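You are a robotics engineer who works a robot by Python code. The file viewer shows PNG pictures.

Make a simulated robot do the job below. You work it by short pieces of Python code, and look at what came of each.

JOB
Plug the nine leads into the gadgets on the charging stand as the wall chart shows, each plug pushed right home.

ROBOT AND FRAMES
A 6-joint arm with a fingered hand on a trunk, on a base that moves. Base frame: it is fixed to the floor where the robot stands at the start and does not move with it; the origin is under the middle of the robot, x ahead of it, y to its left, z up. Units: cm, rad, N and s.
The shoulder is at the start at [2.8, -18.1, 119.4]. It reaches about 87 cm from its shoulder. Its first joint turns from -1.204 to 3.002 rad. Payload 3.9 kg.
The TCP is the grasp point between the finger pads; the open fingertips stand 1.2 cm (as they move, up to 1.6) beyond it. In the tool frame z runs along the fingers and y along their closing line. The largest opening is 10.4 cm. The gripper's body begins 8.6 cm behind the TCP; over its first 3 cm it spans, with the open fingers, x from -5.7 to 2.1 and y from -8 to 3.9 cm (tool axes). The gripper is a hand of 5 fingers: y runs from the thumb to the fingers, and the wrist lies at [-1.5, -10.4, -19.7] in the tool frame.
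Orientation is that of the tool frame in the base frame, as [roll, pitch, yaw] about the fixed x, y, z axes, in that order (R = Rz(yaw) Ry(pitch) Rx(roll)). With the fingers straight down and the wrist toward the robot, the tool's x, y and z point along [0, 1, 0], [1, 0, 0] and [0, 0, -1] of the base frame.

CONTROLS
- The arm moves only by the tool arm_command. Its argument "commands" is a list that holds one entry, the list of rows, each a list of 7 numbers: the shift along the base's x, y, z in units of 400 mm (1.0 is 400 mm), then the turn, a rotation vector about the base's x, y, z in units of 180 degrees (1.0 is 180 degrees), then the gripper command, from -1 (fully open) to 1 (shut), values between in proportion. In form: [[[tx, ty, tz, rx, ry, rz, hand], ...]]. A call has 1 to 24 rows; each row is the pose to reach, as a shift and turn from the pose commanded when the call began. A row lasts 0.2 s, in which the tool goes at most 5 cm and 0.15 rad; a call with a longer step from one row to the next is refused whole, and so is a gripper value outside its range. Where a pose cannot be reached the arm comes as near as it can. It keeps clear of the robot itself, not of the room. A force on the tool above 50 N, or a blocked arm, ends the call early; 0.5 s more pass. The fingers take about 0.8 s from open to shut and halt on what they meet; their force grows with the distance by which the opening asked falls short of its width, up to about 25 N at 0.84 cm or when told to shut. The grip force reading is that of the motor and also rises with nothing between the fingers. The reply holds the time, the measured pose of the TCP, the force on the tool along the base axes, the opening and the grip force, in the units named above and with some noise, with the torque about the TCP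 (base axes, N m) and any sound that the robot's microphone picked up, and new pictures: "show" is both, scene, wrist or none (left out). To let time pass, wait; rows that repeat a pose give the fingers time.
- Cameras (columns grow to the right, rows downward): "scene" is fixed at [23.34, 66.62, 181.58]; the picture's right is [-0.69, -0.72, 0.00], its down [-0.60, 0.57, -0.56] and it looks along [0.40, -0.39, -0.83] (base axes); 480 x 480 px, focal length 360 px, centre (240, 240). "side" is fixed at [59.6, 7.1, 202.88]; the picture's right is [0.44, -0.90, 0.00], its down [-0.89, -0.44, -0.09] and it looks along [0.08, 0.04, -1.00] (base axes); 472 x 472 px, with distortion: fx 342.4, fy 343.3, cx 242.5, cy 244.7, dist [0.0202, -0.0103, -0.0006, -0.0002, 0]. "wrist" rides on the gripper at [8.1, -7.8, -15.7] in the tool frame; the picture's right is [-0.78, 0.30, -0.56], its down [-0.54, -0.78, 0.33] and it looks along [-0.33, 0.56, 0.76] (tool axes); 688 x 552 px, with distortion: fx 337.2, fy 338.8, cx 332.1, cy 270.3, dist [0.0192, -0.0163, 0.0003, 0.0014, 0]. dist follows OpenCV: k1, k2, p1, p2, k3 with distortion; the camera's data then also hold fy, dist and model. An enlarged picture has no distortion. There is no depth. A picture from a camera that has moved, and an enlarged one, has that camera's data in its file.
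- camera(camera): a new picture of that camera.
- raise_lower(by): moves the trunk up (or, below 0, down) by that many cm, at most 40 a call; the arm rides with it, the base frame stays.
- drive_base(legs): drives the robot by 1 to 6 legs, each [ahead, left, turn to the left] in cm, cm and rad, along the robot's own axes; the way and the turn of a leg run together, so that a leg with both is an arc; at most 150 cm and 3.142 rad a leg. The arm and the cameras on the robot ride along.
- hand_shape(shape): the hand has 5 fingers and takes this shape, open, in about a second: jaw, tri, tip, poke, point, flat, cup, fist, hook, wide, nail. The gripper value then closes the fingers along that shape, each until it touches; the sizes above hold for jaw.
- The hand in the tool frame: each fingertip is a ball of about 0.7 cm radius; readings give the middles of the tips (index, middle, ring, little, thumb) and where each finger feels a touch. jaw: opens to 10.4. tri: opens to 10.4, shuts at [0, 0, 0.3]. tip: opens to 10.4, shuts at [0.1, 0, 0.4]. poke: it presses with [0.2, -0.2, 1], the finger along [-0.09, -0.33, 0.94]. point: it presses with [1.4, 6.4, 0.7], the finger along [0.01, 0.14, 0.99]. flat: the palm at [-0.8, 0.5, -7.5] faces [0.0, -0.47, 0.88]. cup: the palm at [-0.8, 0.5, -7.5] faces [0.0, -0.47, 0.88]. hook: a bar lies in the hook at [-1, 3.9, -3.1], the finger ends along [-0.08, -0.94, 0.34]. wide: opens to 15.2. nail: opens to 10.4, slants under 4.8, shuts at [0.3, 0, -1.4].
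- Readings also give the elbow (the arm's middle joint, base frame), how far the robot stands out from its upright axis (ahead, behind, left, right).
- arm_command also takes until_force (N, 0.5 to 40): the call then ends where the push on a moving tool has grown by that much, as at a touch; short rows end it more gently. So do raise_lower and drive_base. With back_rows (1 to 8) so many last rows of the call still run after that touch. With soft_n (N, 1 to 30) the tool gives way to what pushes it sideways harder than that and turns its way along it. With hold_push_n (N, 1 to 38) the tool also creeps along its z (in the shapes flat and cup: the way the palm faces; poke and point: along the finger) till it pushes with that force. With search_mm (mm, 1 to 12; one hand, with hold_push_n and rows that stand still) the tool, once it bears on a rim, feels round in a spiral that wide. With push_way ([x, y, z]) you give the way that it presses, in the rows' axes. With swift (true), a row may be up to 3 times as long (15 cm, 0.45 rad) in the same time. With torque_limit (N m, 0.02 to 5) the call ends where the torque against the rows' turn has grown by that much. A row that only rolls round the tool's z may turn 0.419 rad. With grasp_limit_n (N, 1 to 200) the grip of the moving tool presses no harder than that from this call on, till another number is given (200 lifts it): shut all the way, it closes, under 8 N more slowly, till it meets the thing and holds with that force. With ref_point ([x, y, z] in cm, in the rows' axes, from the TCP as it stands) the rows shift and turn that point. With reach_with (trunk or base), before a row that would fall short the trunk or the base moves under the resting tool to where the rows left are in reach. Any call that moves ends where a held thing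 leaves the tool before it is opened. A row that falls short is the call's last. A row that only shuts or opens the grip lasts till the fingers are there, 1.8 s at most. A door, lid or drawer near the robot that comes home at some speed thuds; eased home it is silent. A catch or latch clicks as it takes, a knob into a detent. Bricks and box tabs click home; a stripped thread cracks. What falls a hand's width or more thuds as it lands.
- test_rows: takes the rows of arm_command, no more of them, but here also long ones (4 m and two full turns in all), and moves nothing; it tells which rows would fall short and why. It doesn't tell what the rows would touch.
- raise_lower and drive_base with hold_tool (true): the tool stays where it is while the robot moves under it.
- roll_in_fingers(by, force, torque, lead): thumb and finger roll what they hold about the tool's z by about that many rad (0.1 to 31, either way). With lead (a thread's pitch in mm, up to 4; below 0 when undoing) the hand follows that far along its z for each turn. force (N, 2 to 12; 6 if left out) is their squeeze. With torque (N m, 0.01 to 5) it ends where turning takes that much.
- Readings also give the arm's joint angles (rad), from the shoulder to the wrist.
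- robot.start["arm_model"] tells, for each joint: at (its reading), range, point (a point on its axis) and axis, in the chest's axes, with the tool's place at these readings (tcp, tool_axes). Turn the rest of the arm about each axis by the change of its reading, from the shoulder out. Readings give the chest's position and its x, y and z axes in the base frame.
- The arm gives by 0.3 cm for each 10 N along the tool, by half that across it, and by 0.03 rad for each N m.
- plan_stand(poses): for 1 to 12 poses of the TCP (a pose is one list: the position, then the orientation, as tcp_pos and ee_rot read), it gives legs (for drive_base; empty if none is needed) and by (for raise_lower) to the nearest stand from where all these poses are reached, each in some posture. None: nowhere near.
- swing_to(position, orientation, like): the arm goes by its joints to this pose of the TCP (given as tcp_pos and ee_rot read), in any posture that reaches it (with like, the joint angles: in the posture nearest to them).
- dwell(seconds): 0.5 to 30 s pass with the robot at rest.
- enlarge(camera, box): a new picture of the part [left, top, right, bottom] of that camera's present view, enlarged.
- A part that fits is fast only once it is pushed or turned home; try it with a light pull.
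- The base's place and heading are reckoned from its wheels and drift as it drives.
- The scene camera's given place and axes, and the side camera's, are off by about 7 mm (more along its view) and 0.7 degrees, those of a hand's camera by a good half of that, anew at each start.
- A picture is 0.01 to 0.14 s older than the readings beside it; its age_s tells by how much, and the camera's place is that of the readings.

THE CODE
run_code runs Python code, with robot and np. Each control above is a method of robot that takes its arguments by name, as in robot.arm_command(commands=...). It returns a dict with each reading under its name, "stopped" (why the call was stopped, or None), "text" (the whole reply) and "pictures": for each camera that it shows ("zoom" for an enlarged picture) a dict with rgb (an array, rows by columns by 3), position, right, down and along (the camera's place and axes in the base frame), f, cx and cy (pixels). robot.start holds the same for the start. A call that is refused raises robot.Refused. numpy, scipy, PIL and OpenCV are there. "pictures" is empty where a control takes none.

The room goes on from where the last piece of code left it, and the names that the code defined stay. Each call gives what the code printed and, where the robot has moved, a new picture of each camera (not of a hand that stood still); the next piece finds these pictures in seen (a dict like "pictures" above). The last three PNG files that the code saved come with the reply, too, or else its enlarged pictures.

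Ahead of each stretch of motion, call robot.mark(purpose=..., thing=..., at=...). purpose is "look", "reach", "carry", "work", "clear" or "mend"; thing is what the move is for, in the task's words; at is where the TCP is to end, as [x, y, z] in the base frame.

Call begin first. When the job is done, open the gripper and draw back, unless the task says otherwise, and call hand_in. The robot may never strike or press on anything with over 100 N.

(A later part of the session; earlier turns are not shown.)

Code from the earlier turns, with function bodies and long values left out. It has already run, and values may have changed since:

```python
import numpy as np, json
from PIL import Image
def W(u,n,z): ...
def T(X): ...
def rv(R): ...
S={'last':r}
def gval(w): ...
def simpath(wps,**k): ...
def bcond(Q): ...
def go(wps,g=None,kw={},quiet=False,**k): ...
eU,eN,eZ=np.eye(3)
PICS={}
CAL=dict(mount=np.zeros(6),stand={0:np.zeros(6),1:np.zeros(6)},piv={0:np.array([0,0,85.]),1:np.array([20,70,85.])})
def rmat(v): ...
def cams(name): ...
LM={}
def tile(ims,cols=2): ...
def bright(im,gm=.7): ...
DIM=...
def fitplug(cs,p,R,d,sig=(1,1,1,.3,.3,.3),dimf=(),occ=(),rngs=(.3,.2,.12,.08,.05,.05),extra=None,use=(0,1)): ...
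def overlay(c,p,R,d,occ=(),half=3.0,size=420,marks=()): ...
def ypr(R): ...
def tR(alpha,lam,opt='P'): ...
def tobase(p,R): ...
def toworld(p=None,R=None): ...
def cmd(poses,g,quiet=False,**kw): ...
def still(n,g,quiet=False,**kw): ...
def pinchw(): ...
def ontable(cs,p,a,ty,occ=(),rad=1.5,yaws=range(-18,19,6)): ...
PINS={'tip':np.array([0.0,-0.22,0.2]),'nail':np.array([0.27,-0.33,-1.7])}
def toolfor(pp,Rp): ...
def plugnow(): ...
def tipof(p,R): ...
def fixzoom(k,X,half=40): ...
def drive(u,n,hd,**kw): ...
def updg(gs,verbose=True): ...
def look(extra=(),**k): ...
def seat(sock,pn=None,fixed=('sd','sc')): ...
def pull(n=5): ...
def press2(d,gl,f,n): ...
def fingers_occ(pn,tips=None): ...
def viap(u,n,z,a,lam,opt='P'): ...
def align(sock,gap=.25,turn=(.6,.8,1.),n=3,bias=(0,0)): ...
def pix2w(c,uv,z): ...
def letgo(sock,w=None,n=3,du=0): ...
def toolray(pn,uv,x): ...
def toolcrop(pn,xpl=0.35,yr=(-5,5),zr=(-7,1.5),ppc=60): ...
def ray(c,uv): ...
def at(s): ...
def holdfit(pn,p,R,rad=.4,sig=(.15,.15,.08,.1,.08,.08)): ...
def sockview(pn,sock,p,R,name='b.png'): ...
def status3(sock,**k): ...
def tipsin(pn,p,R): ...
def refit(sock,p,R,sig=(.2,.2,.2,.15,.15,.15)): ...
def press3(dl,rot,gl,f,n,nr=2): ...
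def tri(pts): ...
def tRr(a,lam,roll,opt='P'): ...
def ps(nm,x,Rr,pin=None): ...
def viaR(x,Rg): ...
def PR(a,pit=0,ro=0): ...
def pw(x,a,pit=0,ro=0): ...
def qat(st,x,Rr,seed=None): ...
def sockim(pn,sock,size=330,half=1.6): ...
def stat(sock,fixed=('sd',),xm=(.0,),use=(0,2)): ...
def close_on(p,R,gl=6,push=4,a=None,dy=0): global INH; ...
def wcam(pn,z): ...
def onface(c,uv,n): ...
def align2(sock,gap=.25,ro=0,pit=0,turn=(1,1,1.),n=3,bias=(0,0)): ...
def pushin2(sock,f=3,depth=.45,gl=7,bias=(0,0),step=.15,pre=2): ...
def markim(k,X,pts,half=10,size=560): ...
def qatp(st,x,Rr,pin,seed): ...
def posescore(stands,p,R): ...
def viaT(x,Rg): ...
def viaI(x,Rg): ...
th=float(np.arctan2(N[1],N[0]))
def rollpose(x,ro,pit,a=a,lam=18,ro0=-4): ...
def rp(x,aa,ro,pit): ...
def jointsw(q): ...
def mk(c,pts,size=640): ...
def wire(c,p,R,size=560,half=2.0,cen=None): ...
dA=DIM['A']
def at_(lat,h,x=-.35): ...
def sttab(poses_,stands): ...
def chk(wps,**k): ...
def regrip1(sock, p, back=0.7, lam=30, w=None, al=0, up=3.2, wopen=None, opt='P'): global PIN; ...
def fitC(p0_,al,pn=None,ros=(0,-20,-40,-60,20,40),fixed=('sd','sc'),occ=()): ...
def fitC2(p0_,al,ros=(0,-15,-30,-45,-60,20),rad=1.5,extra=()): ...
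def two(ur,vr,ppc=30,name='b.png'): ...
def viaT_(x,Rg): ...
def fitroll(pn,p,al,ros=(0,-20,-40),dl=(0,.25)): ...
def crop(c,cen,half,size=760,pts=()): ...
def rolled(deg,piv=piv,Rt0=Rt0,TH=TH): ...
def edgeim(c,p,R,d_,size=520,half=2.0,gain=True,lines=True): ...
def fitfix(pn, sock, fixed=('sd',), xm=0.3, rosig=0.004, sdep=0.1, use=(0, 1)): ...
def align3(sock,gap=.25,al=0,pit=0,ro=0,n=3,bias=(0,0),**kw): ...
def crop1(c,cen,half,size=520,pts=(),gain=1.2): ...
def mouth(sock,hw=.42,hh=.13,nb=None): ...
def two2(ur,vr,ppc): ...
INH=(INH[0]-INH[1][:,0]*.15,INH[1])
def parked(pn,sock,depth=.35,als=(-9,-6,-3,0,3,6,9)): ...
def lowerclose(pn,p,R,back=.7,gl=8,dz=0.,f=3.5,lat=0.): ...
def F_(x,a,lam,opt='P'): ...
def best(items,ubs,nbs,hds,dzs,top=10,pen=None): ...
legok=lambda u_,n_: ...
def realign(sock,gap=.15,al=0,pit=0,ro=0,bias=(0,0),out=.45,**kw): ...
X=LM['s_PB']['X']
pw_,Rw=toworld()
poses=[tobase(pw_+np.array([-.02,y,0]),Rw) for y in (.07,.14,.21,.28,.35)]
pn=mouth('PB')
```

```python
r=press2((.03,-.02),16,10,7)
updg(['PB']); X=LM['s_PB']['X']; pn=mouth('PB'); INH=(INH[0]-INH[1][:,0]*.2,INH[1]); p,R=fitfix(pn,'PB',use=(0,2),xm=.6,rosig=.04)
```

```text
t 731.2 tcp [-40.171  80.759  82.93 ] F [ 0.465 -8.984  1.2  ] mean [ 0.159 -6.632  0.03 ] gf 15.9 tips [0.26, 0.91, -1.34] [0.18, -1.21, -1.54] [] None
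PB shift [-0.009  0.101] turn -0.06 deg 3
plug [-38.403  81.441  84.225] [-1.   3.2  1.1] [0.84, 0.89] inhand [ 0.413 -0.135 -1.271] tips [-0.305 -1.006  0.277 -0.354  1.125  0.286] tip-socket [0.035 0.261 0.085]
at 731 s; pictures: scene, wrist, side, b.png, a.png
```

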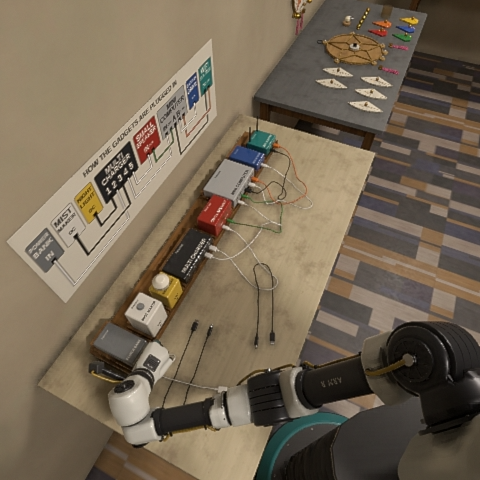

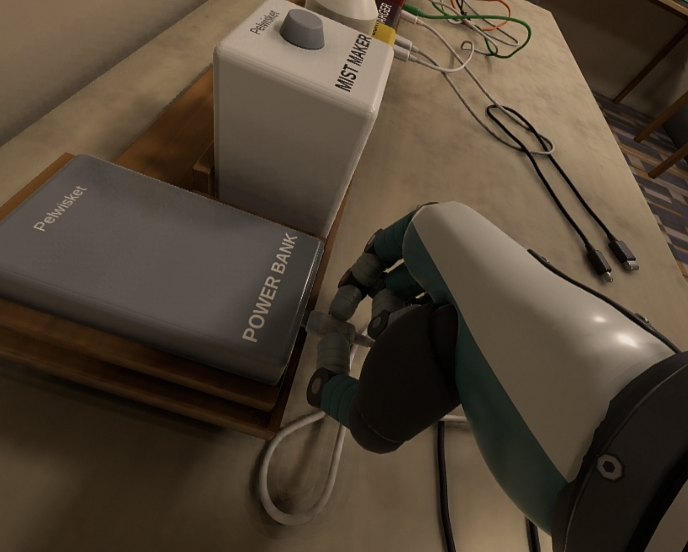

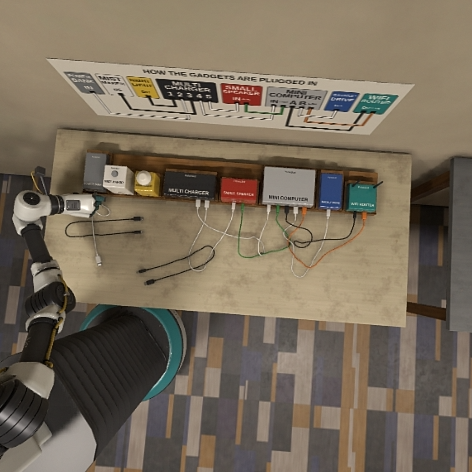

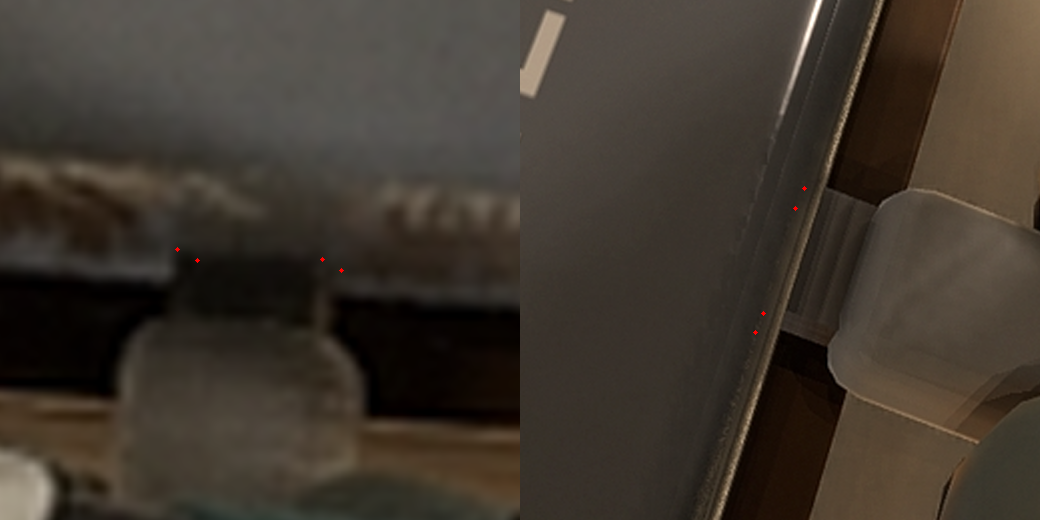

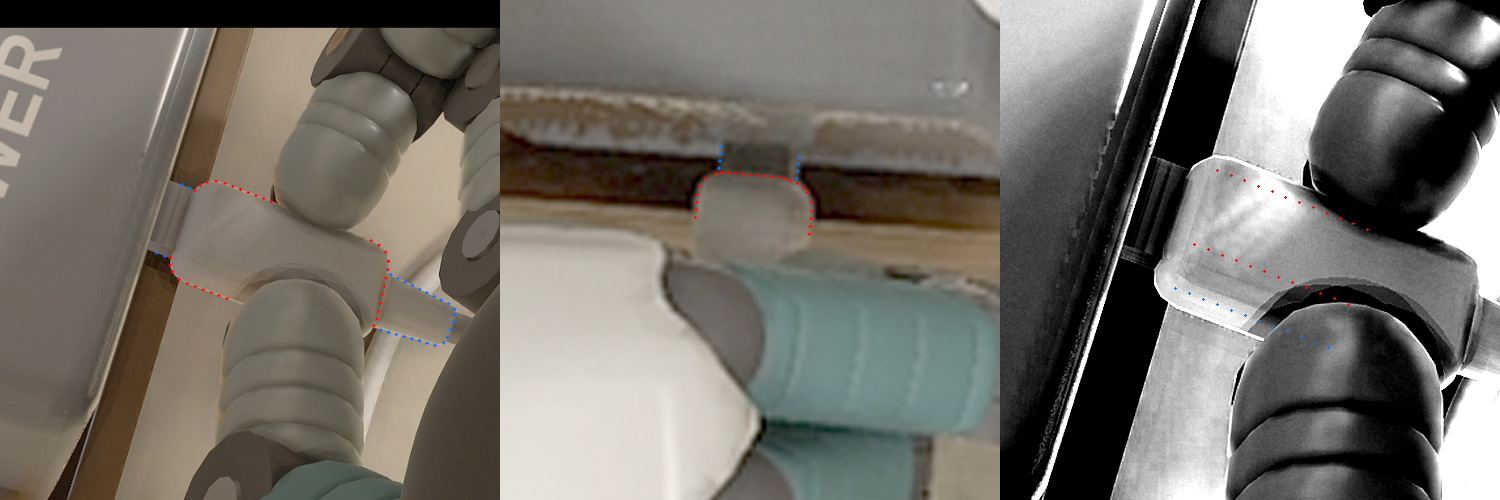

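```python
r=press2((.0,.04),22,16,10)
updg(['PB']); X=LM['s_PB']['X']; pn=look(verbose=False); p,R=parked(pn,'PB',depth=.55,als=(-3,0,3))
```

```text
t 733.4 tcp [-40.174  81.522  82.87 ] F [  0.098 -11.847  -1.   ] mean [  0.374 -11.278   0.38 ] gf 21.8 tips [0.39, 1.01, -1.33] [0.05, -1.3, -1.47] ['heard: snap'] None
PB shift [-0.009  0.102] turn -0.06 deg 3
parked 2.89 [-38.357  81.852  84.203] [0.2 1.4 0.1] [0.76] tip-socket [0.039 0.673 0.001] tips [ 0.181 -1.083  0.291 -0.035  1.244  0.183]
at 733 s; pictures: scene, wrist, side, a.png
```

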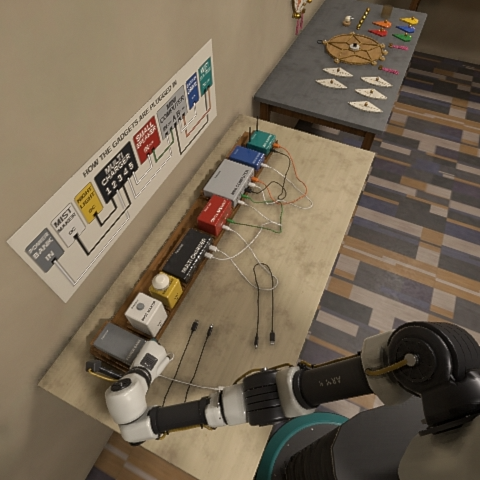

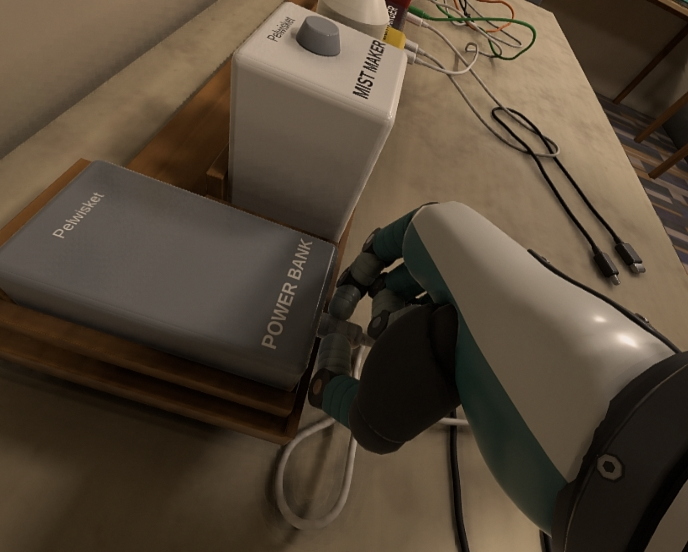

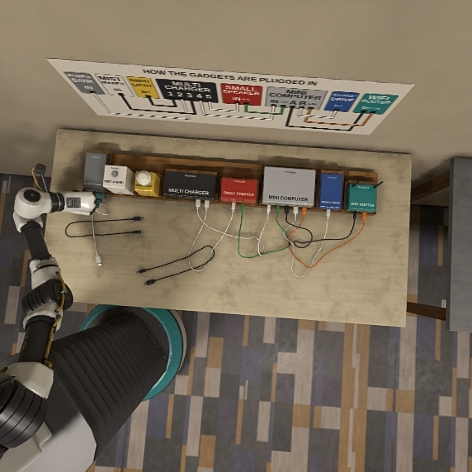

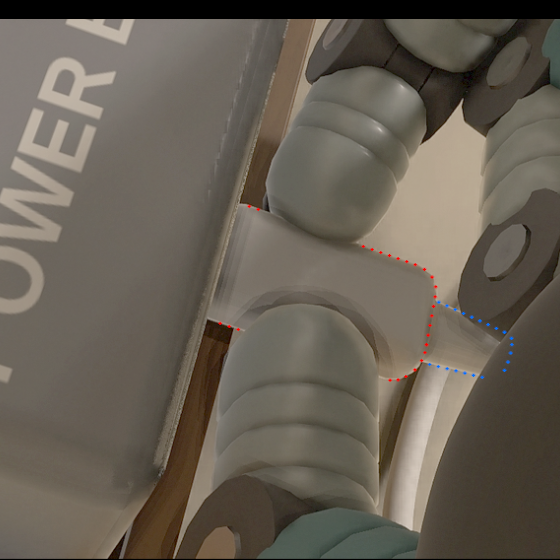

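```python
r=pull(); print(T(r['mean force']) if 'mean force' in r else None)
updg(['PB']); pn=look(verbose=False); p,R=parked(pn,'PB',depth=.62,als=(-3,0,3))
if tipof(p,R)[1]-LM['s_PB']['X'][1]>.56:
    robot.mark(purpose='clear',thing='white lead, small plug in the power bank',at=list(W(-38.4,77,87)))
    letgo('PB',w=1.9)
    x0=pinchw(); _,Rw=toworld()
    wps=[viaR(x0+[0,-.4,1.8],Rw),viaR(x0+[1,-4.5,4],tR(8,18))]; Q=chk(wps)
    r=go(wps,S['g'],minrows=3)
    updg(['PB']); pn=look(extra=[LM['s_PB']['X']-eN*1.2],verbose=False)
    ims=seat('PB',pn); Image.fromarray(tile(ims,len(ims))).save('a.png')
    two((-52,-14),(84,50),23,name='b.png')
```

```text
t 734.8 tcp [-40.179  80.987  82.94 ] F [-1.443  1.529  0.   ] w 0.66 gf 9.8 q [ 0.576  0.147  0.796 -0.62  -1.592  2.405] stop None
    ['mean force: [-0.78, 0.04, -0.24]', 'touch: [[0.31, 0.49, -1.27], -, -, -, [0.43, -0.82, -1.21]]', "joints allow a turn about the tool's z of: [0.698, -5.061]"]
[-0.321 -0.712 -0.24 ]
PB shift [-0.025 -0.048] turn -0.39 deg 3
parked 3.0 [-38.475  81.647  84.18 ] [-2.7  2.3  0. ] [0.81] tip-socket [0.065 0.614 0.007] tips [-0.074 -1.1    0.373  0.059  1.288  0.304]
centre by [0.088 0.    0.   ]
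rows 3 err 0.0000 margin 0.28 min|j6| 1.57 maxstep 0.30 end [ 0.327  0.178  1.336 -0.538 -1.723  2.102]
cond [-0.24 -0.3  -0.39 -0.42] q2min 0.15 body 0.31
every row is in reach
fingertips at the last pose, as now bent (base frame): [[57.8, 62.6, 88.4], [54.9, 63.4, 91.3], [53.1, 62.7, 91.6], [51.9, 62.2, 91.7], [55.9, 65.5, 88.5]]
t 737.6 tcp [-39.253  76.181  86.86 ] F [0.073 0.186 0.7  ] w 1.96 gf 0.0 q [ 0.314  0.162  1.367 -0.557 -1.735  2.098] stop None
    ["joints allow a turn about the tool's z of: [0.698, -4.538]"]
PB shift [-0.025 -0.049] turn -0.39 deg 3
PB gap -0.18 off [-0.06   0.045] [-2.3  1.2  0.4] [0.6, 0.44, 0.64]
at 738 s; pictures: scene, wrist, side, a.png, b.png
```

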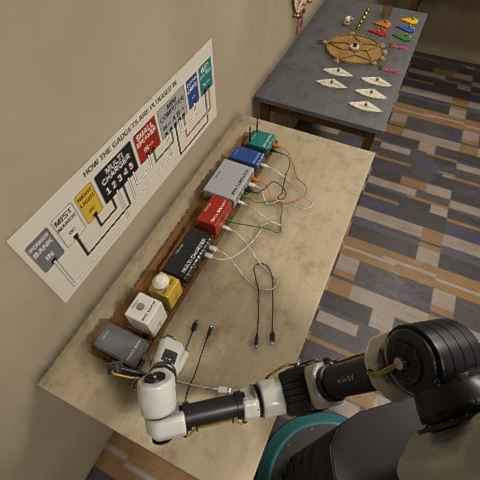

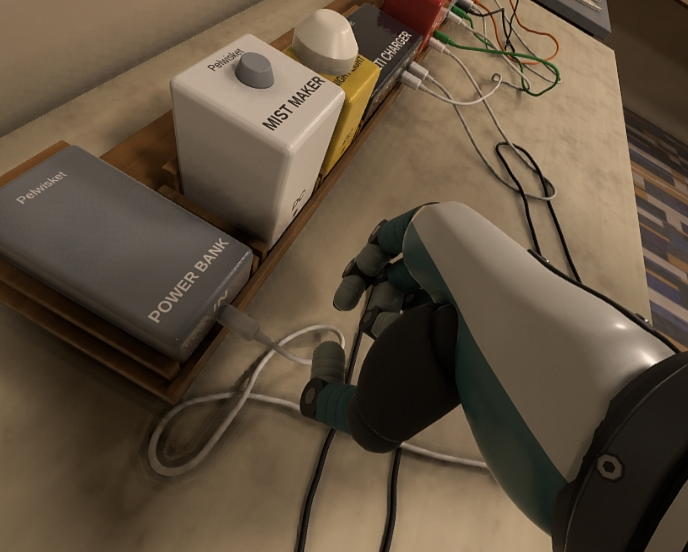

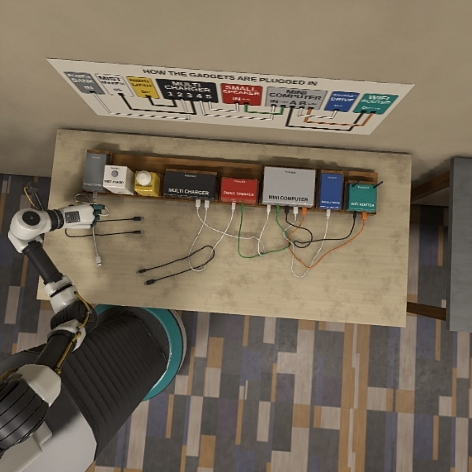

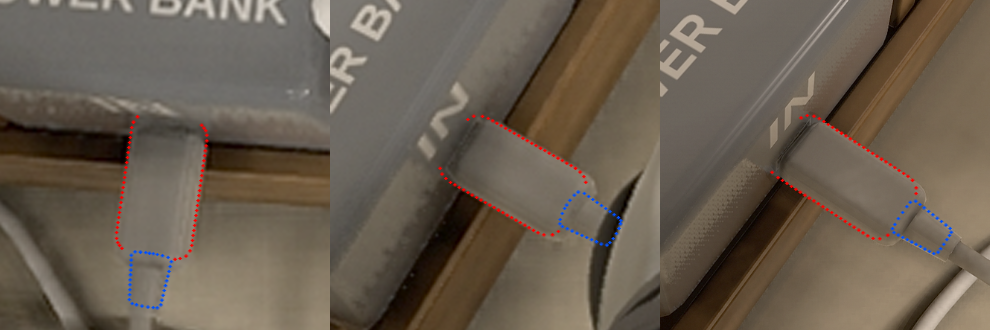

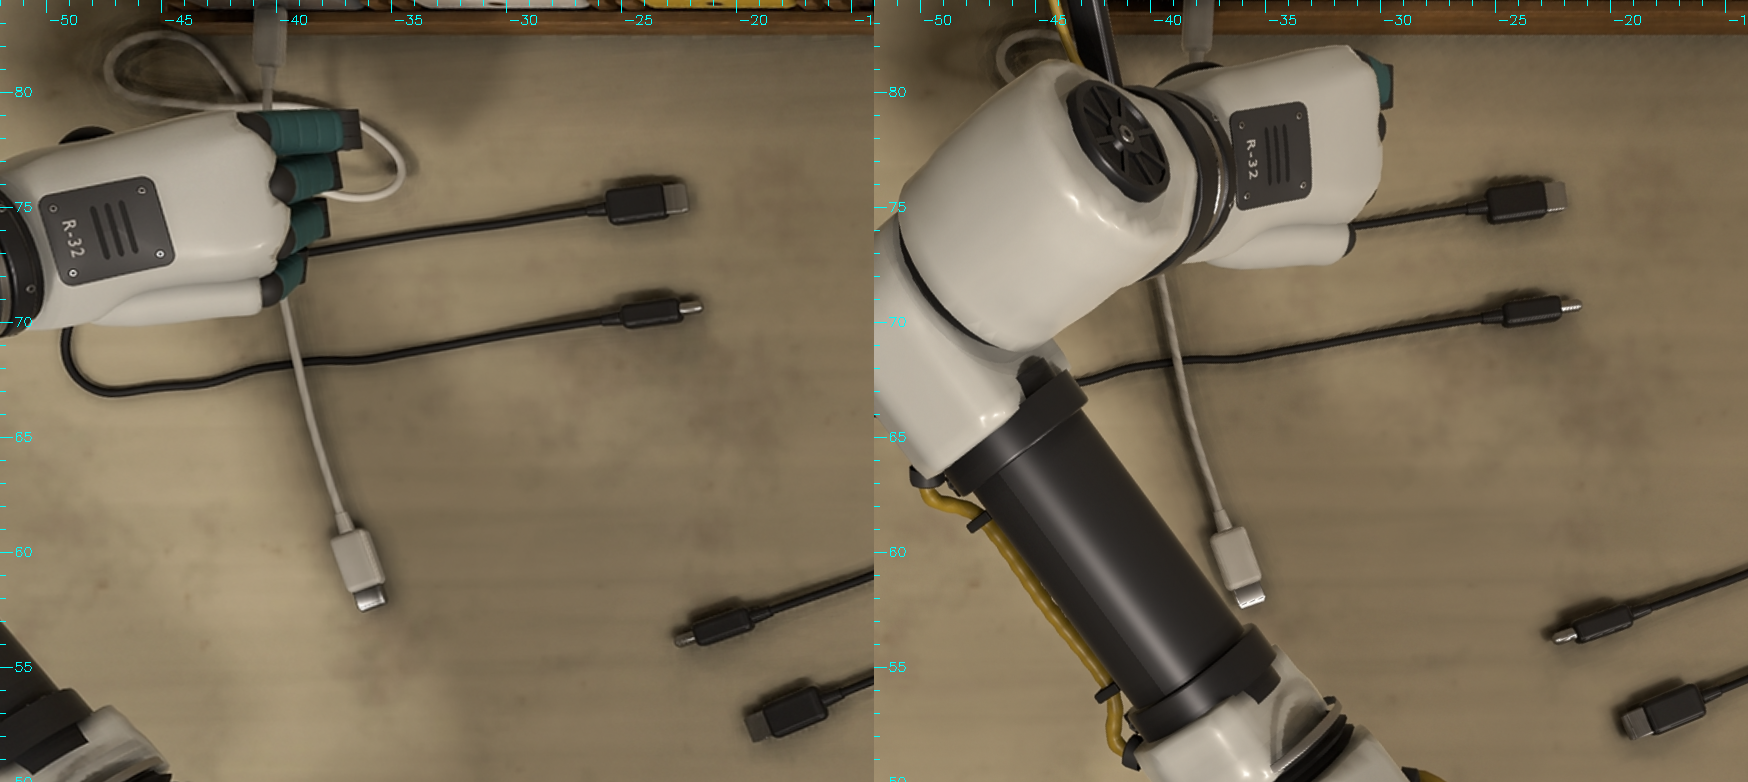

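```python
x,y,h=S['last']['robot x, y, heading']; o=CAL['stand'][S['stand']]; print(T([x,y,0]),np.degrees(h-th),o,CAL['piv'][S['stand']],S['last']['trunk travel left (down, up)'])
cur_st=(-41.4,15.2,39.4,12)
for lam in (5,15,25):
    print('lean',lam); sttab({str(a):([-24,70.2,81],a,lam) for a in (-20,-35,-50,-65,-81)},[cur_st,(-41.4,15.2,39.4,6),(-41.4,15.2,39.4,15),(-38,20,30,12),(-38,20,40,15),(-38,20,20,8),(-38,20,20,14)])
```

```text
[-41.417  14.269   0.   ] 40.955023195951235 [ 1.352  0.725  0.029  0.001 -0.    -0.028] [-41.214  65.246  89.8  ] [-41.6, 4.2]
lean 5
                          -20    -35    -50    -65    -81
(-41.4, 15.2, 39.4, 12)   0.05  -1.00  -1.00  -1.00  -1.00
(-41.4, 15.2, 39.4, 6)  -1.00  -1.00  -1.00  -1.00  -1.00
(-41.4, 15.2, 39.4, 15)   0.15   0.08   0.04  -1.00   0.05
(-38, 20, 30, 12)        0.05  -1.00  -1.00  -1.00  -1.00
(-38, 20, 40, 15)        0.06  -1.00  -1.00  -1.00  -1.00
(-38, 20, 20, 8)         0.05  -1.00  -1.00  -1.00  -1.00
(-38, 20, 20, 14)        0.20   0.12   0.06  -1.00   0.02
lean 15
                          -20    -35    -50    -65    -81
(-41.4, 15.2, 39.4, 12)   0.13   0.03  -1.00  -1.00  -1.00
(-41.4, 15.2, 39.4, 6)  -1.00  -1.00  -1.00  -1.00  -1.00
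(-41.4, 15.2, 39.4, 15)   0.23   0.13  -1.00  -1.00   0.07
(-38, 20, 30, 12)        0.16   0.03  -1.00  -1.00  -1.00
(-38, 20, 40, 15)        0.15   0.04  -1.00  -1.00  -1.00
(-38, 20, 20, 8)         0.04   0.04  -1.00  -1.00  -1.00
(-38, 20, 20, 14)        0.07   0.19   0.11  -1.00   0.08
lean 25
                          -20    -35    -50    -65    -81
(-41.4, 15.2, 39.4, 12)   0.23   0.10  -1.00  -1.00  -1.00
(-41.4, 15.2, 39.4, 6)   0.05  -1.00  -1.00  -1.00  -1.00
(-41.4, 15.2, 39.4, 15)   0.28   0.10  -1.00   0.02   0.05
(-38, 20, 30, 12)        0.16   0.13  -1.00  -1.00  -1.00
(-38, 20, 40, 15)        0.25   0.06  -1.00  -1.00  -1.00
(-38, 20, 20, 8)        -0.09   0.03   0.01  -1.00  -1.00
(-38, 20, 20, 14)       -0.05   0.07  -1.00  -1.00  -0.11
at 738 s; pictures: none, as the robot has not moved
```

```python
cs=[fixzoom('sd',[-23.5,70.3,80.7]),fixzoom('sc',[-23.5,70.3,80.7])]
pD,RD,_,inf=ontable(cs,[-23.7,70.4],-81,'D'); print(pD,ypr(RD),inf['inl']); ims=[overlay(c_,pD,RD,DIM['D'],size=330) for c_ in cs]
cs=[fixzoom('sd',[-24,75.2,80.7]),fixzoom('sc',[-24,75.2,80.7])]
pA,RA,_,inf=ontable(cs,[-24.3,75.2],-85,'A'); print(pA,ypr(RA),inf['inl']); ims+=[overlay(c_,pA,RA,dA,size=330) for c_ in cs]
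Image.fromarray(tile(ims,4)).save('a.png'); print('A in D frame',(pA-pD)@RD, DIM['D'])
def vM(x,a,lam=5): return viaR(x,tR(a,lam,'M'))
aD=ypr(RD)[0]; x=pD-RD[:,0]*.1-RD[:,1]*.15
wps=[viaR([-32,71,88],tR(55,10)),vM([x[0],x[1],82.9],aD)]
path=[vM([-21,66,81.7],-88),vM([-17.5,61.5,81.7],-80),vM([-19,62,81.7],-45),vM([-22.5,65,81.7],-5),vM([-26,68.5,81.7],25)]
Q=chk(wps); Q=simpath(wps+path); print(np.round(bcond(Q),2),np.round(Q[:,1]+.10+.4*np.clip(Q[:,0]-.25,-.4,.35),2),Q[-1])
```

```text
[-23.55   70.366  80.763] [-80.1  -0.8   1. ] [0.34, 0.54]
[-24.195  75.118  80.748] [-82.5   1.2  -1.8] [0.61, 0.52]
A in D frame [ 0.182  4.791 -0.092] {'L': 2.55, 'w': 1.0, 'h': 1.0, 'r': 0.28, 'ml': 0.93, 'mw': 0.54, 'mh': 0.54, 'rnd': 1, 'ch': 0.12}
rows 13 err 0.0000 margin 0.28 min|j6| 0.83 maxstep 0.12 end [-0.546  0.839  1.809  0.101 -0.827  1.046]
cond [-0.43 -0.44 -0.45 -0.44 -0.42 -0.39 -0.36 -0.33 -0.31 -0.29 -0.28 -0.27 -0.26 -0.25] q2min 0.17 body 0.26
every row is in reach
fingertips at the last pose, as now bent (base frame): [[57.8, 49.7, 82.7], [56.5, 47.8, 86.2], [57.1, 46.3, 87.1], [57.6, 45.2, 87.9], [55.0, 47.7, 82.8]]
rows 31 err 0.9332 margin 0.00 min|j6| 0.13 maxstep 0.46 end [-1.152  2.228  1.263 -2.551 -0.784  3.002]
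[-0.43 -0.44 -0.45 -0.44 -0.42 -0.4  -0.37 -0.34 -0.33 -0.31 -0.3  -0.3  -0.28 -0.26 -0.25 -0.19 -0.09 -0.05 -0.   -0.04 -0.01 -0.06 -0.01  0.01  0.01  0.03
  0.12  0.15  0.18  0.21  0.22  0.23] [0.29 0.28 0.27 0.26 0.27 0.29 0.33 0.39 0.46 0.52 0.58 0.64 0.7  0.76 0.77 0.85 1.03 1.13 1.34 1.25 1.45 1.32 1.54 1.61 1.65 1.7  1.89 1.96 2.02 2.09 2.14
 2.17] [-1.152  2.228  0.     1.263 -2.551 -0.784  3.002]
at 738 s; pictures: scene, wrist, side, a.png
```

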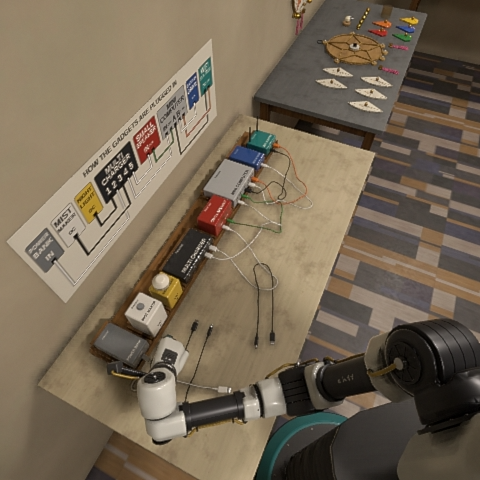

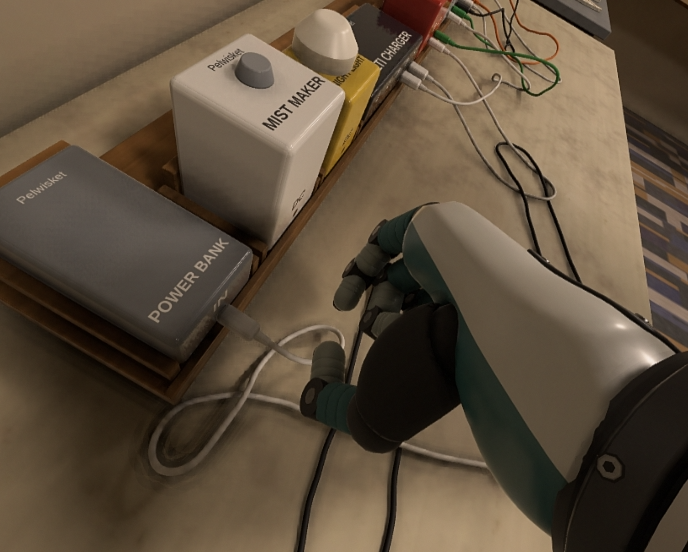

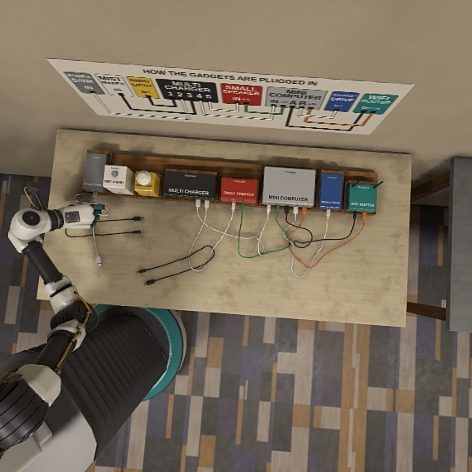

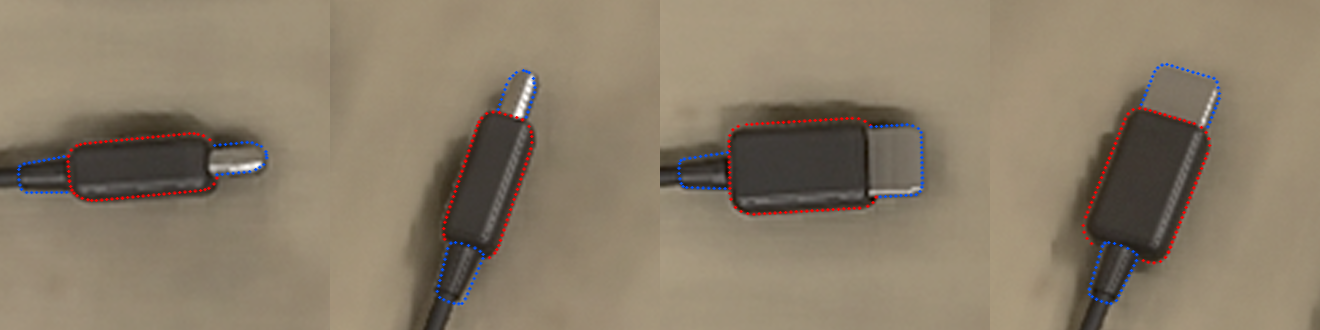

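```python
st1=[(cur_st[0],cur_st[1],np.radians(cur_st[2]),cur_st[3])]
def mapp(al_list,lam,opt,us,ns,st=st1,z=81.5):
    for n_ in ns:
        row=[]
        for a in al_list:
            Rg=tR(a,lam,opt); s=''
            for u_ in us:
                v=posescore(st,np.array([u_,n_,z])-Rg@PINS['nail'],Rg)[0]; s+='.' if v<0 else str(min(9,int(v*20)))
            row.append(s)
        print(n_,'  '.join(row))
us=list(range(-36,-5,3))
for lam in (5,-12):
    print('lean',lam,'u',us,'alphas -85 -50 -15 20'); mapp((-85,-50,-15,20),lam,'M',us,(74,71,68,65,62,59))
```

```text
lean 5 u [-36, -33, -30, -27, -24, -21, -18, -15, -12, -9, -6] alphas -85 -50 -15 20
74 99998754321  98765422112  87665554433  666554331..
71 99998653210  99764320...  87654433333  7766554432.
68 999875421..  997532.....  87543222222  87665544433
65 89986532...  987530.....  765311.....  87655444433
62 59986530...  986420.....  76531......  77654333333
59 2797642....  876410.....  76421......  76543222012
lean -12 u [-36, -33, -30, -27, -24, -21, -18, -15, -12, -9, -6] alphas -85 -50 -15 20
74 998754321..  76554444433  66655432...  33220......
71 9986531....  76543222333  7766554432.  55544321...
68 9976420....  76532010...  87665544432  6665554321.
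65 9975311....  76431......  87655444433  77665554432
62 9875310....  86421......  76543333333  87765554443
59 986421.....  8642.......  7643221...0  87665544443
at 738 s; pictures: none, as the robot has not moved
```

```python
itD=[('Dm',F_([-23.5,70.4,81],-80,5,'M')),('Dm2',F_([-18,63,81.5],-70,5,'M')),('Dm3',F_([-21,63,81.5],-25,5,'M')),('Dm4',F_([-26,68,81.5],25,5,'M')),('Dp',F_([-26,68,81],-12,15)),('MIST',F_([-28.9,80.5,84.5],0,20))]
itA=[('Am',F_([-24,75,81],-83,5,'M')),('Am2',F_([-6,68,81.5],-70,5,'M')),('Am3',F_([-8,67,81.5],-25,5,'M')),('Am4',F_([-12,71,81.5],25,5,'M')),('Ap',F_([-12,71,81],-12,15)),('C3',F_([-5.6,80.5,84.5],0,15)),('C3t',F_([-5.6,80.8,84.3],0,30))]
itW=[('Wm',F_([-36.5,59.6,81],197,5,'M')),('Wm2',F_([-28,60,82],250,5,'M')),('Wm3',F_([-18,64,82],300,5,'M'))]
itB=[('B2D',F_([-20.5,56.9,81],110,15)),('B2A',F_([-17,53.3,81],115,15)),('NIGHT',F_([-19.8,80.5,84.5],0,20)),('C1',F_([-11.7,80.5,84.5],0,15))]
rng=(range(-62,-17,4),(7,11,15,19),(-10,0,10,20,30,40),(-4,0,4,8,12))
best(itD+itA,*rng,top=6,pen=legok); best(itD+itA+itW,*rng,top=6,pen=legok); best(itW+itA[3:],*rng,top=4,pen=legok); best(itB,*rng,top=6,pen=legok)
```

```text
['Dm', 'Dm2', 'Dm3', 'Dm4', 'Dp', 'MIST', 'Am', 'Am2', 'Am3', 'Am4', 'Ap', 'C3', 'C3t']
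(-34, 11, 30, 8) [0.56 0.4  0.38 0.38 0.2  0.2  0.58 0.2  0.24 0.2  0.27 0.37 0.44]
(-34, 15, 30, 12) [0.56 0.47 0.4  0.42 0.19 0.28 0.56 0.25 0.24 0.26 0.32 0.42 0.47]
(-38, 15, 30, 12) [0.56 0.38 0.33 0.39 0.25 0.35 0.56 0.16 0.22 0.21 0.34 0.4  0.45]
(-42, 15, 20, 8) [0.55 0.38 0.37 0.26 0.18 0.36 0.58 0.25 0.29 0.15 0.34 0.39 0.46]
(-22, 15, 40, 12) [0.37 0.46 0.46 0.47 0.18 0.13 0.55 0.32 0.21 0.34 0.19 0.37 0.49]
(-38, 11, 20, 4) [0.57 0.4  0.4  0.19 0.22 0.2  0.59 0.32 0.31 0.12 0.28 0.31 0.44]
                         ['Dm', 'Dm2', 'Dm3', 'Dm4', 'Dp', 'MIST', 'Am', 'Am2', 'Am3', 'Am4', 'Ap', 'C3', 'C3t', 'Wm', 'Wm2', 'Wm3']
(-34, 11, 40, 12) [0.55 0.31 0.24 0.34 0.2  0.26 0.55 0.06 0.12 0.17 0.31 0.34 0.4  0.06 0.19 0.25]
(-30, 7, 40, 8) [0.54 0.32 0.3  0.32 0.16 0.05 0.54 0.06 0.11 0.14 0.24 0.3  0.38 0.1  0.27 0.28]
(-30, 11, 40, 12) [0.56 0.42 0.34 0.37 0.2  0.17 0.56 0.16 0.12 0.21 0.28 0.36 0.42 0.   0.02 0.37]
(-34, 7, 30, 4) [ 0.55  0.35  0.35  0.29  0.16  0.06  0.56  0.18  0.23  0.07  0.24  0.26  0.39 -0.01  0.15  0.33]
(-30, 7, 30, 0) [ 0.55  0.33  0.34  0.23  0.08  0.05  0.57  0.1   0.18  0.2   0.12  0.34  0.43 -0.08 -0.02  0.32]
(-30, 7, 30, 4) [ 0.58  0.42  0.41  0.29  0.17 -0.12  0.56  0.27  0.28  0.15  0.23  0.26  0.4  -0.07 -0.04  0.4 ]
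                         ['Wm', 'Wm2', 'Wm3', 'Am4', 'Ap', 'C3', 'C3t']
(-26, 7, 40, 8) [0.12 0.13 0.39 0.19 0.22 0.31 0.39]
(-30, 7, 40, 8) [0.1  0.27 0.28 0.14 0.24 0.3  0.38]
(-38, 11, 40, 12) [0.14 0.45 0.12 0.08 0.35 0.31 0.37]
(-34, 11, 40, 12) [0.06 0.19 0.25 0.17 0.31 0.34 0.4 ]
                         ['B2D', 'B2A', 'NIGHT', 'C1']
(-30, 19, 30, 12) [0.42 0.38 0.43 0.39]
(-30, 15, 30, 12) [0.47 0.41 0.37 0.42]
(-34, 19, 20, 12) [0.45 0.41 0.36 0.47]
(-22, 15, 40, 12) [0.48 0.42 0.38 0.35]
(-34, 15, 20, 8) [0.41 0.34 0.38 0.4 ]
(-30, 15, 20, 8) [0.41 0.34 0.32 0.37]
at 738 s; pictures: none, as the robot has not moved
```

```python
x=pD-RD[:,0]*.1-RD[:,1]*.15
robot.mark(purpose='reach',thing='black lead, round plug (for the mist maker)',at=list(W(x[0],x[1],79.5)))
r=drive(-35.3,14.1,31.6); pn=look(); print(pinchw())
wps=[viaR([-22,72.5,87],tR(50,10)),vM([x[0],x[1],83.0],aD)]
path=[vM([-21,66.5,81.7],-85),vM([-18,63,81.7],-70),vM([-21,63,81.7],-25),vM([-24,65.5,81.7],5),vM([-26,68.5,81.7],28)]
Q=chk(wps); Q2=simpath(wps+path); print(np.round(bcond(Q2),2),Q2[-1])
assert bcond(Q).max()<-.08
S['ty']='D'; r=go(wps,gval(1.55)); pn=look(); c=cams(pn)[PICS[pn]['pinch']]
p1,R1,_,inf=fitplug([c],pD,RD,DIM['D'],sig=(.3,.3,.02,.03,.012,.1),occ=fingers_occ(pn),rngs=(.3,.2,.12,.08,.05)); print(p1,ypr(R1),inf['inl'],tipsin(pn,p1,R1))
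Image.fromarray(bright(overlay(c,p1,R1,DIM['D'],size=560,half=3))).save('a.png')
```

```text
base [-35.569  14.509] hd 32.1 None [-3.7595394899190167, -4.836540406043716, -0.16327595636979186]
w256 n 16 jit [-0.059  0.061 -0.109  0.001 -0.     0.002] tool [-21.713  75.156  86.952]
stand [ 1.567  0.296 -0.     0.001 -0.    -0.026] 16 jit [-0.     0.001 -0.068  0.001 -0.     0.   ]
[-21.869  74.995  88.667]
rows 14 err 0.0000 margin 0.28 min|j6| 1.07 maxstep 0.14 end [-0.086  0.371  1.721  0.015 -1.07   0.475]
cond [-0.43 -0.44 -0.45 -0.45 -0.44 -0.44 -0.43 -0.42 -0.42 -0.42 -0.42 -0.42 -0.43 -0.43 -0.43] q2min 0.17 body 0.28
every row is in reach
fingertips at the last pose, as now bent (base frame): [[57.6, 49.7, 82.8], [56.2, 47.8, 86.2], [56.9, 46.3, 87.1], [57.3, 45.2, 87.8], [54.7, 47.7, 82.9]]
rows 31 err 0.0001 margin 0.28 min|j6| 0.72 maxstep 0.20 end [ 0.288  0.544  1.289  1.171 -1.593 -1.674]
[-0.43 -0.44 -0.44 -0.45 -0.44 -0.44 -0.43 -0.43 -0.42 -0.42 -0.42 -0.43 -0.43 -0.43 -0.43 -0.42 -0.39 -0.35 -0.34 -0.33 -0.32 -0.32 -0.31 -0.3  -0.3  -0.32
 -0.34 -0.34 -0.33 -0.32 -0.3  -0.29] [ 0.288  0.544  0.     1.289  1.171 -1.593 -1.674]
t 742.6 tcp [-24.64   70.057  81.45 ] F [-0.311 -0.523  0.3  ] w 1.7 gf 0.1 q [-0.091  0.367  1.737  0.007 -1.08   0.473] stop None
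    ["joints allow a turn about the tool's z of: [2.793, -3.142]"]
w257 n 4 jit [-0.076 -0.011 -0.089 -0.001  0.     0.001] tool [-23.098  70.482  81.424]
[-23.566  70.404  80.766] [-82.1  -0.9   0.1] [0.56] [ 0.087  1.49   2.203  0.251 -1.605  2.354]
at 743 s; pictures: scene, wrist, side, a.png
```

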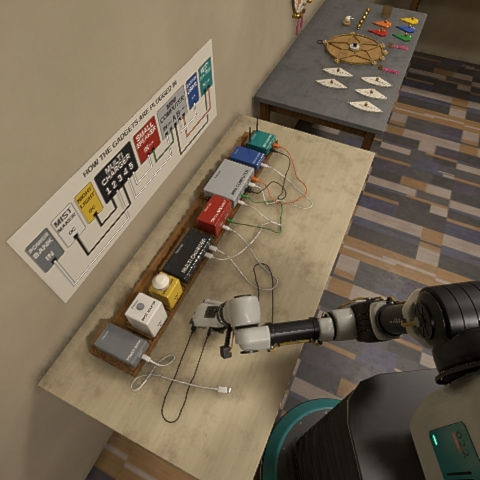

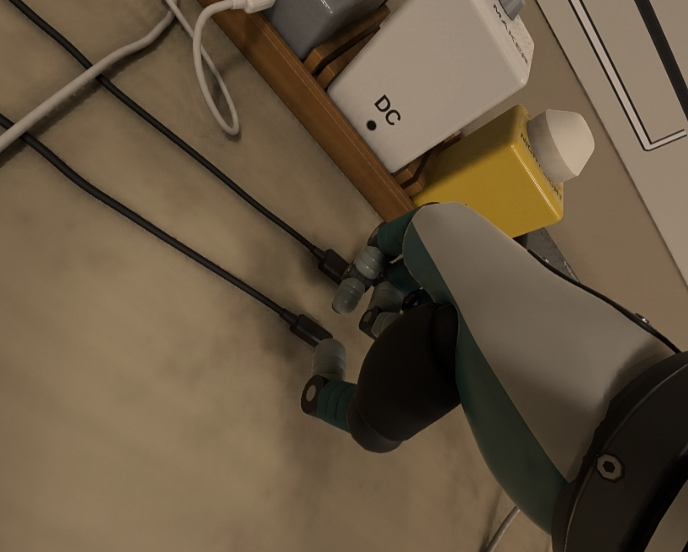

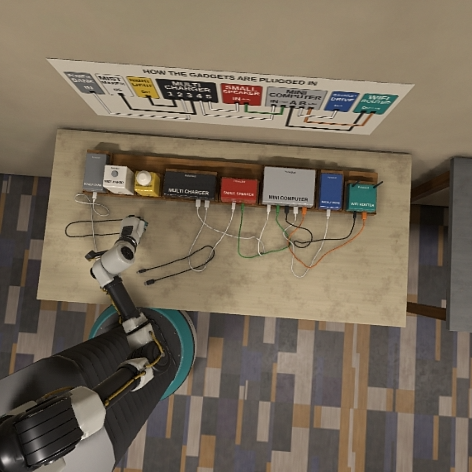

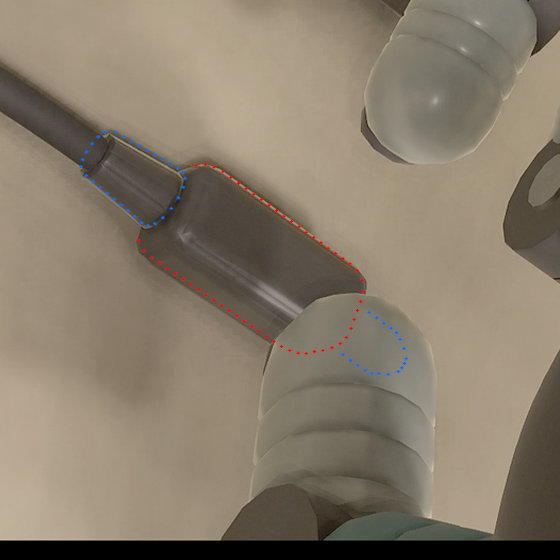

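```python
Image.fromarray(sockim(pn,'MIST',size=400)).save('b.png'); print({k:np.round(v[0],2) for k,v in PICS[pn]['obs'].items()})
def setdown(dxy,z0,zc=81.0,f=3,g=None):
    pw_,Rw=toworld(); zs=[]; z=z0
    while z>zc-.5:
        z-=.5 if z>zc+.8 else .16; zs.append(z0-z)
    poses=[tobase(pw_+np.r_[np.array(dxy[:2])*min(1,i/2),-d],Rw) for i,d in enumerate(zs,1)]
    r=cmd(poses,S['g'] if g is None else g,until_force=f); print('pinch at',pinchw()); return r
def shut(gl=6,push=3):
    go_=S['g']; r=still(5,[go_,go_,1.0,1.0,1.0],grasp_limit_n=gl,hold_push_n=push,push_way=[0,0,-1]); print(r['fingertips']); return r
r=setdown(-R1[:,1]*.1-R1[:,0]*.2,pinchw()[2],f=2.5); r=shut(6,2.5)
pn=look(); c=cams(pn)[PICS[pn]['pinch']]
p1,R1,_,inf=fitplug([c],p1,R1,DIM['D'],sig=(.3,.3,.02,.03,.012,.1),occ=fingers_occ(pn),rngs=(.3,.2,.12,.08,.05)); print(p1,ypr(R1),inf['inl'],tipsin(pn,p1,R1))
Image.fromarray(bright(overlay(c,p1,R1,DIM['D'],size=560,half=3))).save('a.png')
```

```text
{'tNIGHT0': array([ 0.57, -0.37]), 'tNIGHT1': array([ 0.66, -0.23]), 's_MIST': array([ 0.12, -0.43]), 'l_MIST': array([ 0.16, -0.47])}
t 744.9 tcp [-24.841  69.9    79.47 ] F [-0.284  0.648  0.6  ] w 1.59 gf 0.0 q [-0.089  0.335  1.674 -0.023 -1.018  0.471] stop stopped in row 9: the force on the tool changed by as much as was asked; the commanded pose now lies on the row's line, as far along as the tool got
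    ['touch: [[0.61, 1.24, -0.7], -, -, -, -]', "joints allow a turn about the tool's z of: [2.793, -3.142]", "stopped in row 9: the force on the tool changed by as much as was asked; the commanded pose now lies on the row's line, as far along as the tool got"]
pinch at [-23.785  70.094  81.087]
t 746.9 tcp [-24.648  69.76   79.39 ] F [-0.02   0.223  2.6  ] w 0.82 gf 6.0 q [-0.089  0.337  1.672 -0.023 -1.016  0.471] stop None
    ['mean force: [0.53, 0.15, 1.96]', 'touch: [[0.43, 0.8, -1.06], -, -, -, [0.22, -0.6, -1.39]]', "joints allow a turn about the tool's z of: [2.793, -3.142]"]
[[0.43, 1.0, -1.4], [-0.75, -0.29, -5.46], [-2.47, -0.68, -6.22], [-3.55, -0.8, -6.79], [0.29, -1.12, -1.58]]
w258 n 5 jit [-0.009 -0.039  0.047 -0.001  0.001 -0.   ] tool [-23.243  70.287  79.29 ]
[-23.318  70.479  80.763] [-77.7  -0.8   0.3] [0.39] [-0.448  0.807  0.079 -0.418 -1.316  0.28 ]
at 747 s; pictures: scene, wrist, side, b.png, a.png
```

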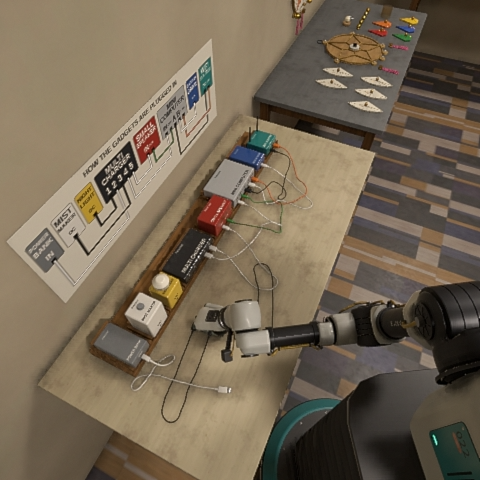

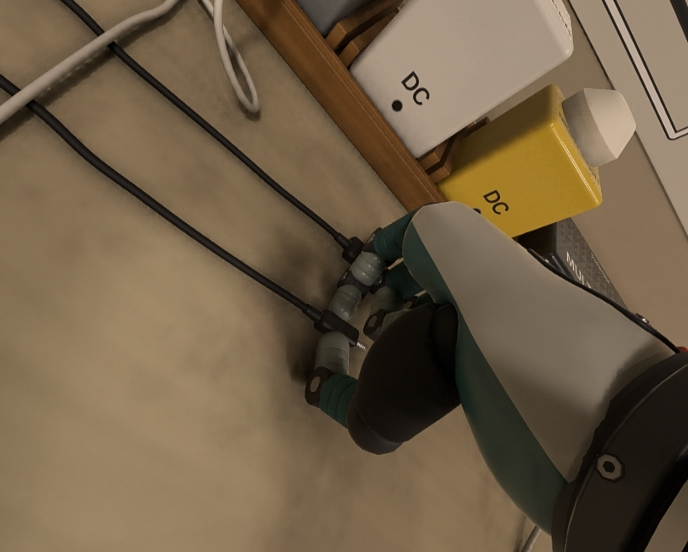

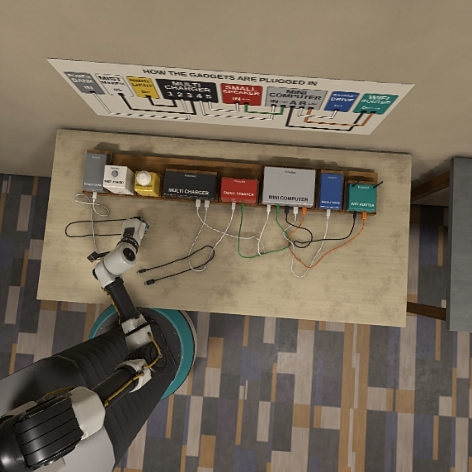

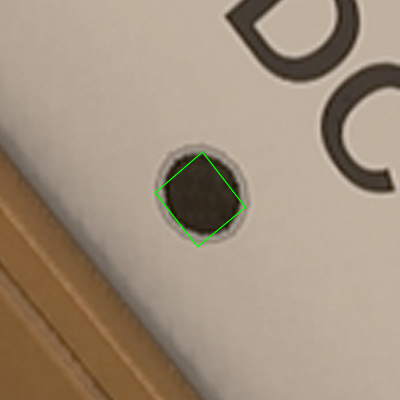

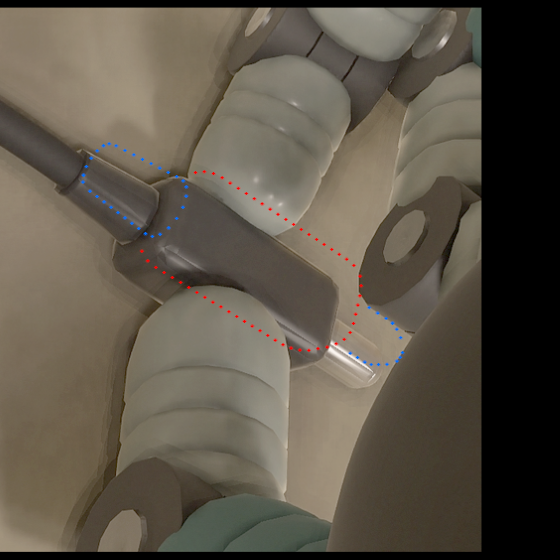

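```python
x0=pinchw(); _,Rw=toworld()
path=[viaR(x0+[0,0,.7],Rw),vM([-21,66.5,81.7],-85),vM([-18,63,81.7],-70),vM([-21,63,81.7],-25),vM([-24,65.3,81.7],5),vM([-26,68,81.7],28),vM([-26,68,81.2],28)]
Q=chk(path,vmax=3); assert bcond(Q).max()<-.08
robot.mark(purpose='carry',thing='black lead, round plug: turn it to face the stand',at=list(path[-1][0]))
r=go(path,1.0,vmax=3)
x0=pinchw(); _,Rw=toworld()
r=cmd([viaR(x0,Rw),viaR(x0,Rw),viaR(x0+[0,0,.8],Rw),viaR(x0+[0,0,2.2],Rw)],gval(2.4))
two((-52,-14),(84,50),23,name='b.png')
```

```text
rows 19 err 0.0001 margin 0.43 min|j6| 0.72 maxstep 0.19 end [ 0.262  0.546  1.31   1.178 -1.581 -1.672]
cond [-0.43 -0.43 -0.42 -0.39 -0.35 -0.33 -0.32 -0.32 -0.32 -0.32 -0.3  -0.3  -0.31 -0.33 -0.34 -0.34 -0.33 -0.32 -0.3  -0.29] q2min 0.35 body 0.31
every row is in reach
fingertips at the last pose, as now bent (base frame): [[52.1, 50.9, 80.8], [53.6, 50.7, 85.0], [55.0, 51.7, 85.9], [55.7, 52.4, 86.5], [53.8, 49.5, 81.1]]
t 751.2 tcp [-27.856  67.813  79.59 ] F [ 0.17  -0.389 -0.3  ] w 0.7 gf 6.1 q [ 0.253  0.543  1.332  1.171 -1.58  -1.662] stop None
    ['touch: [[0.25, 0.39, -1.37], -, -, -, [0.2, -0.71, -1.43]]', "joints allow a turn about the tool's z of: [4.363, -0.873]"]
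t 753.3 tcp [-27.967  68.19   81.78 ] F [-0.627 -0.507 -0.3  ] w 2.41 gf 0.1 q [ 0.246  0.574  1.403  1.206 -1.606 -1.602] stop None
    ["joints allow a turn about the tool's z of: [4.014, -0.698]"]
at 754 s; pictures: scene, wrist, side, b.png
```

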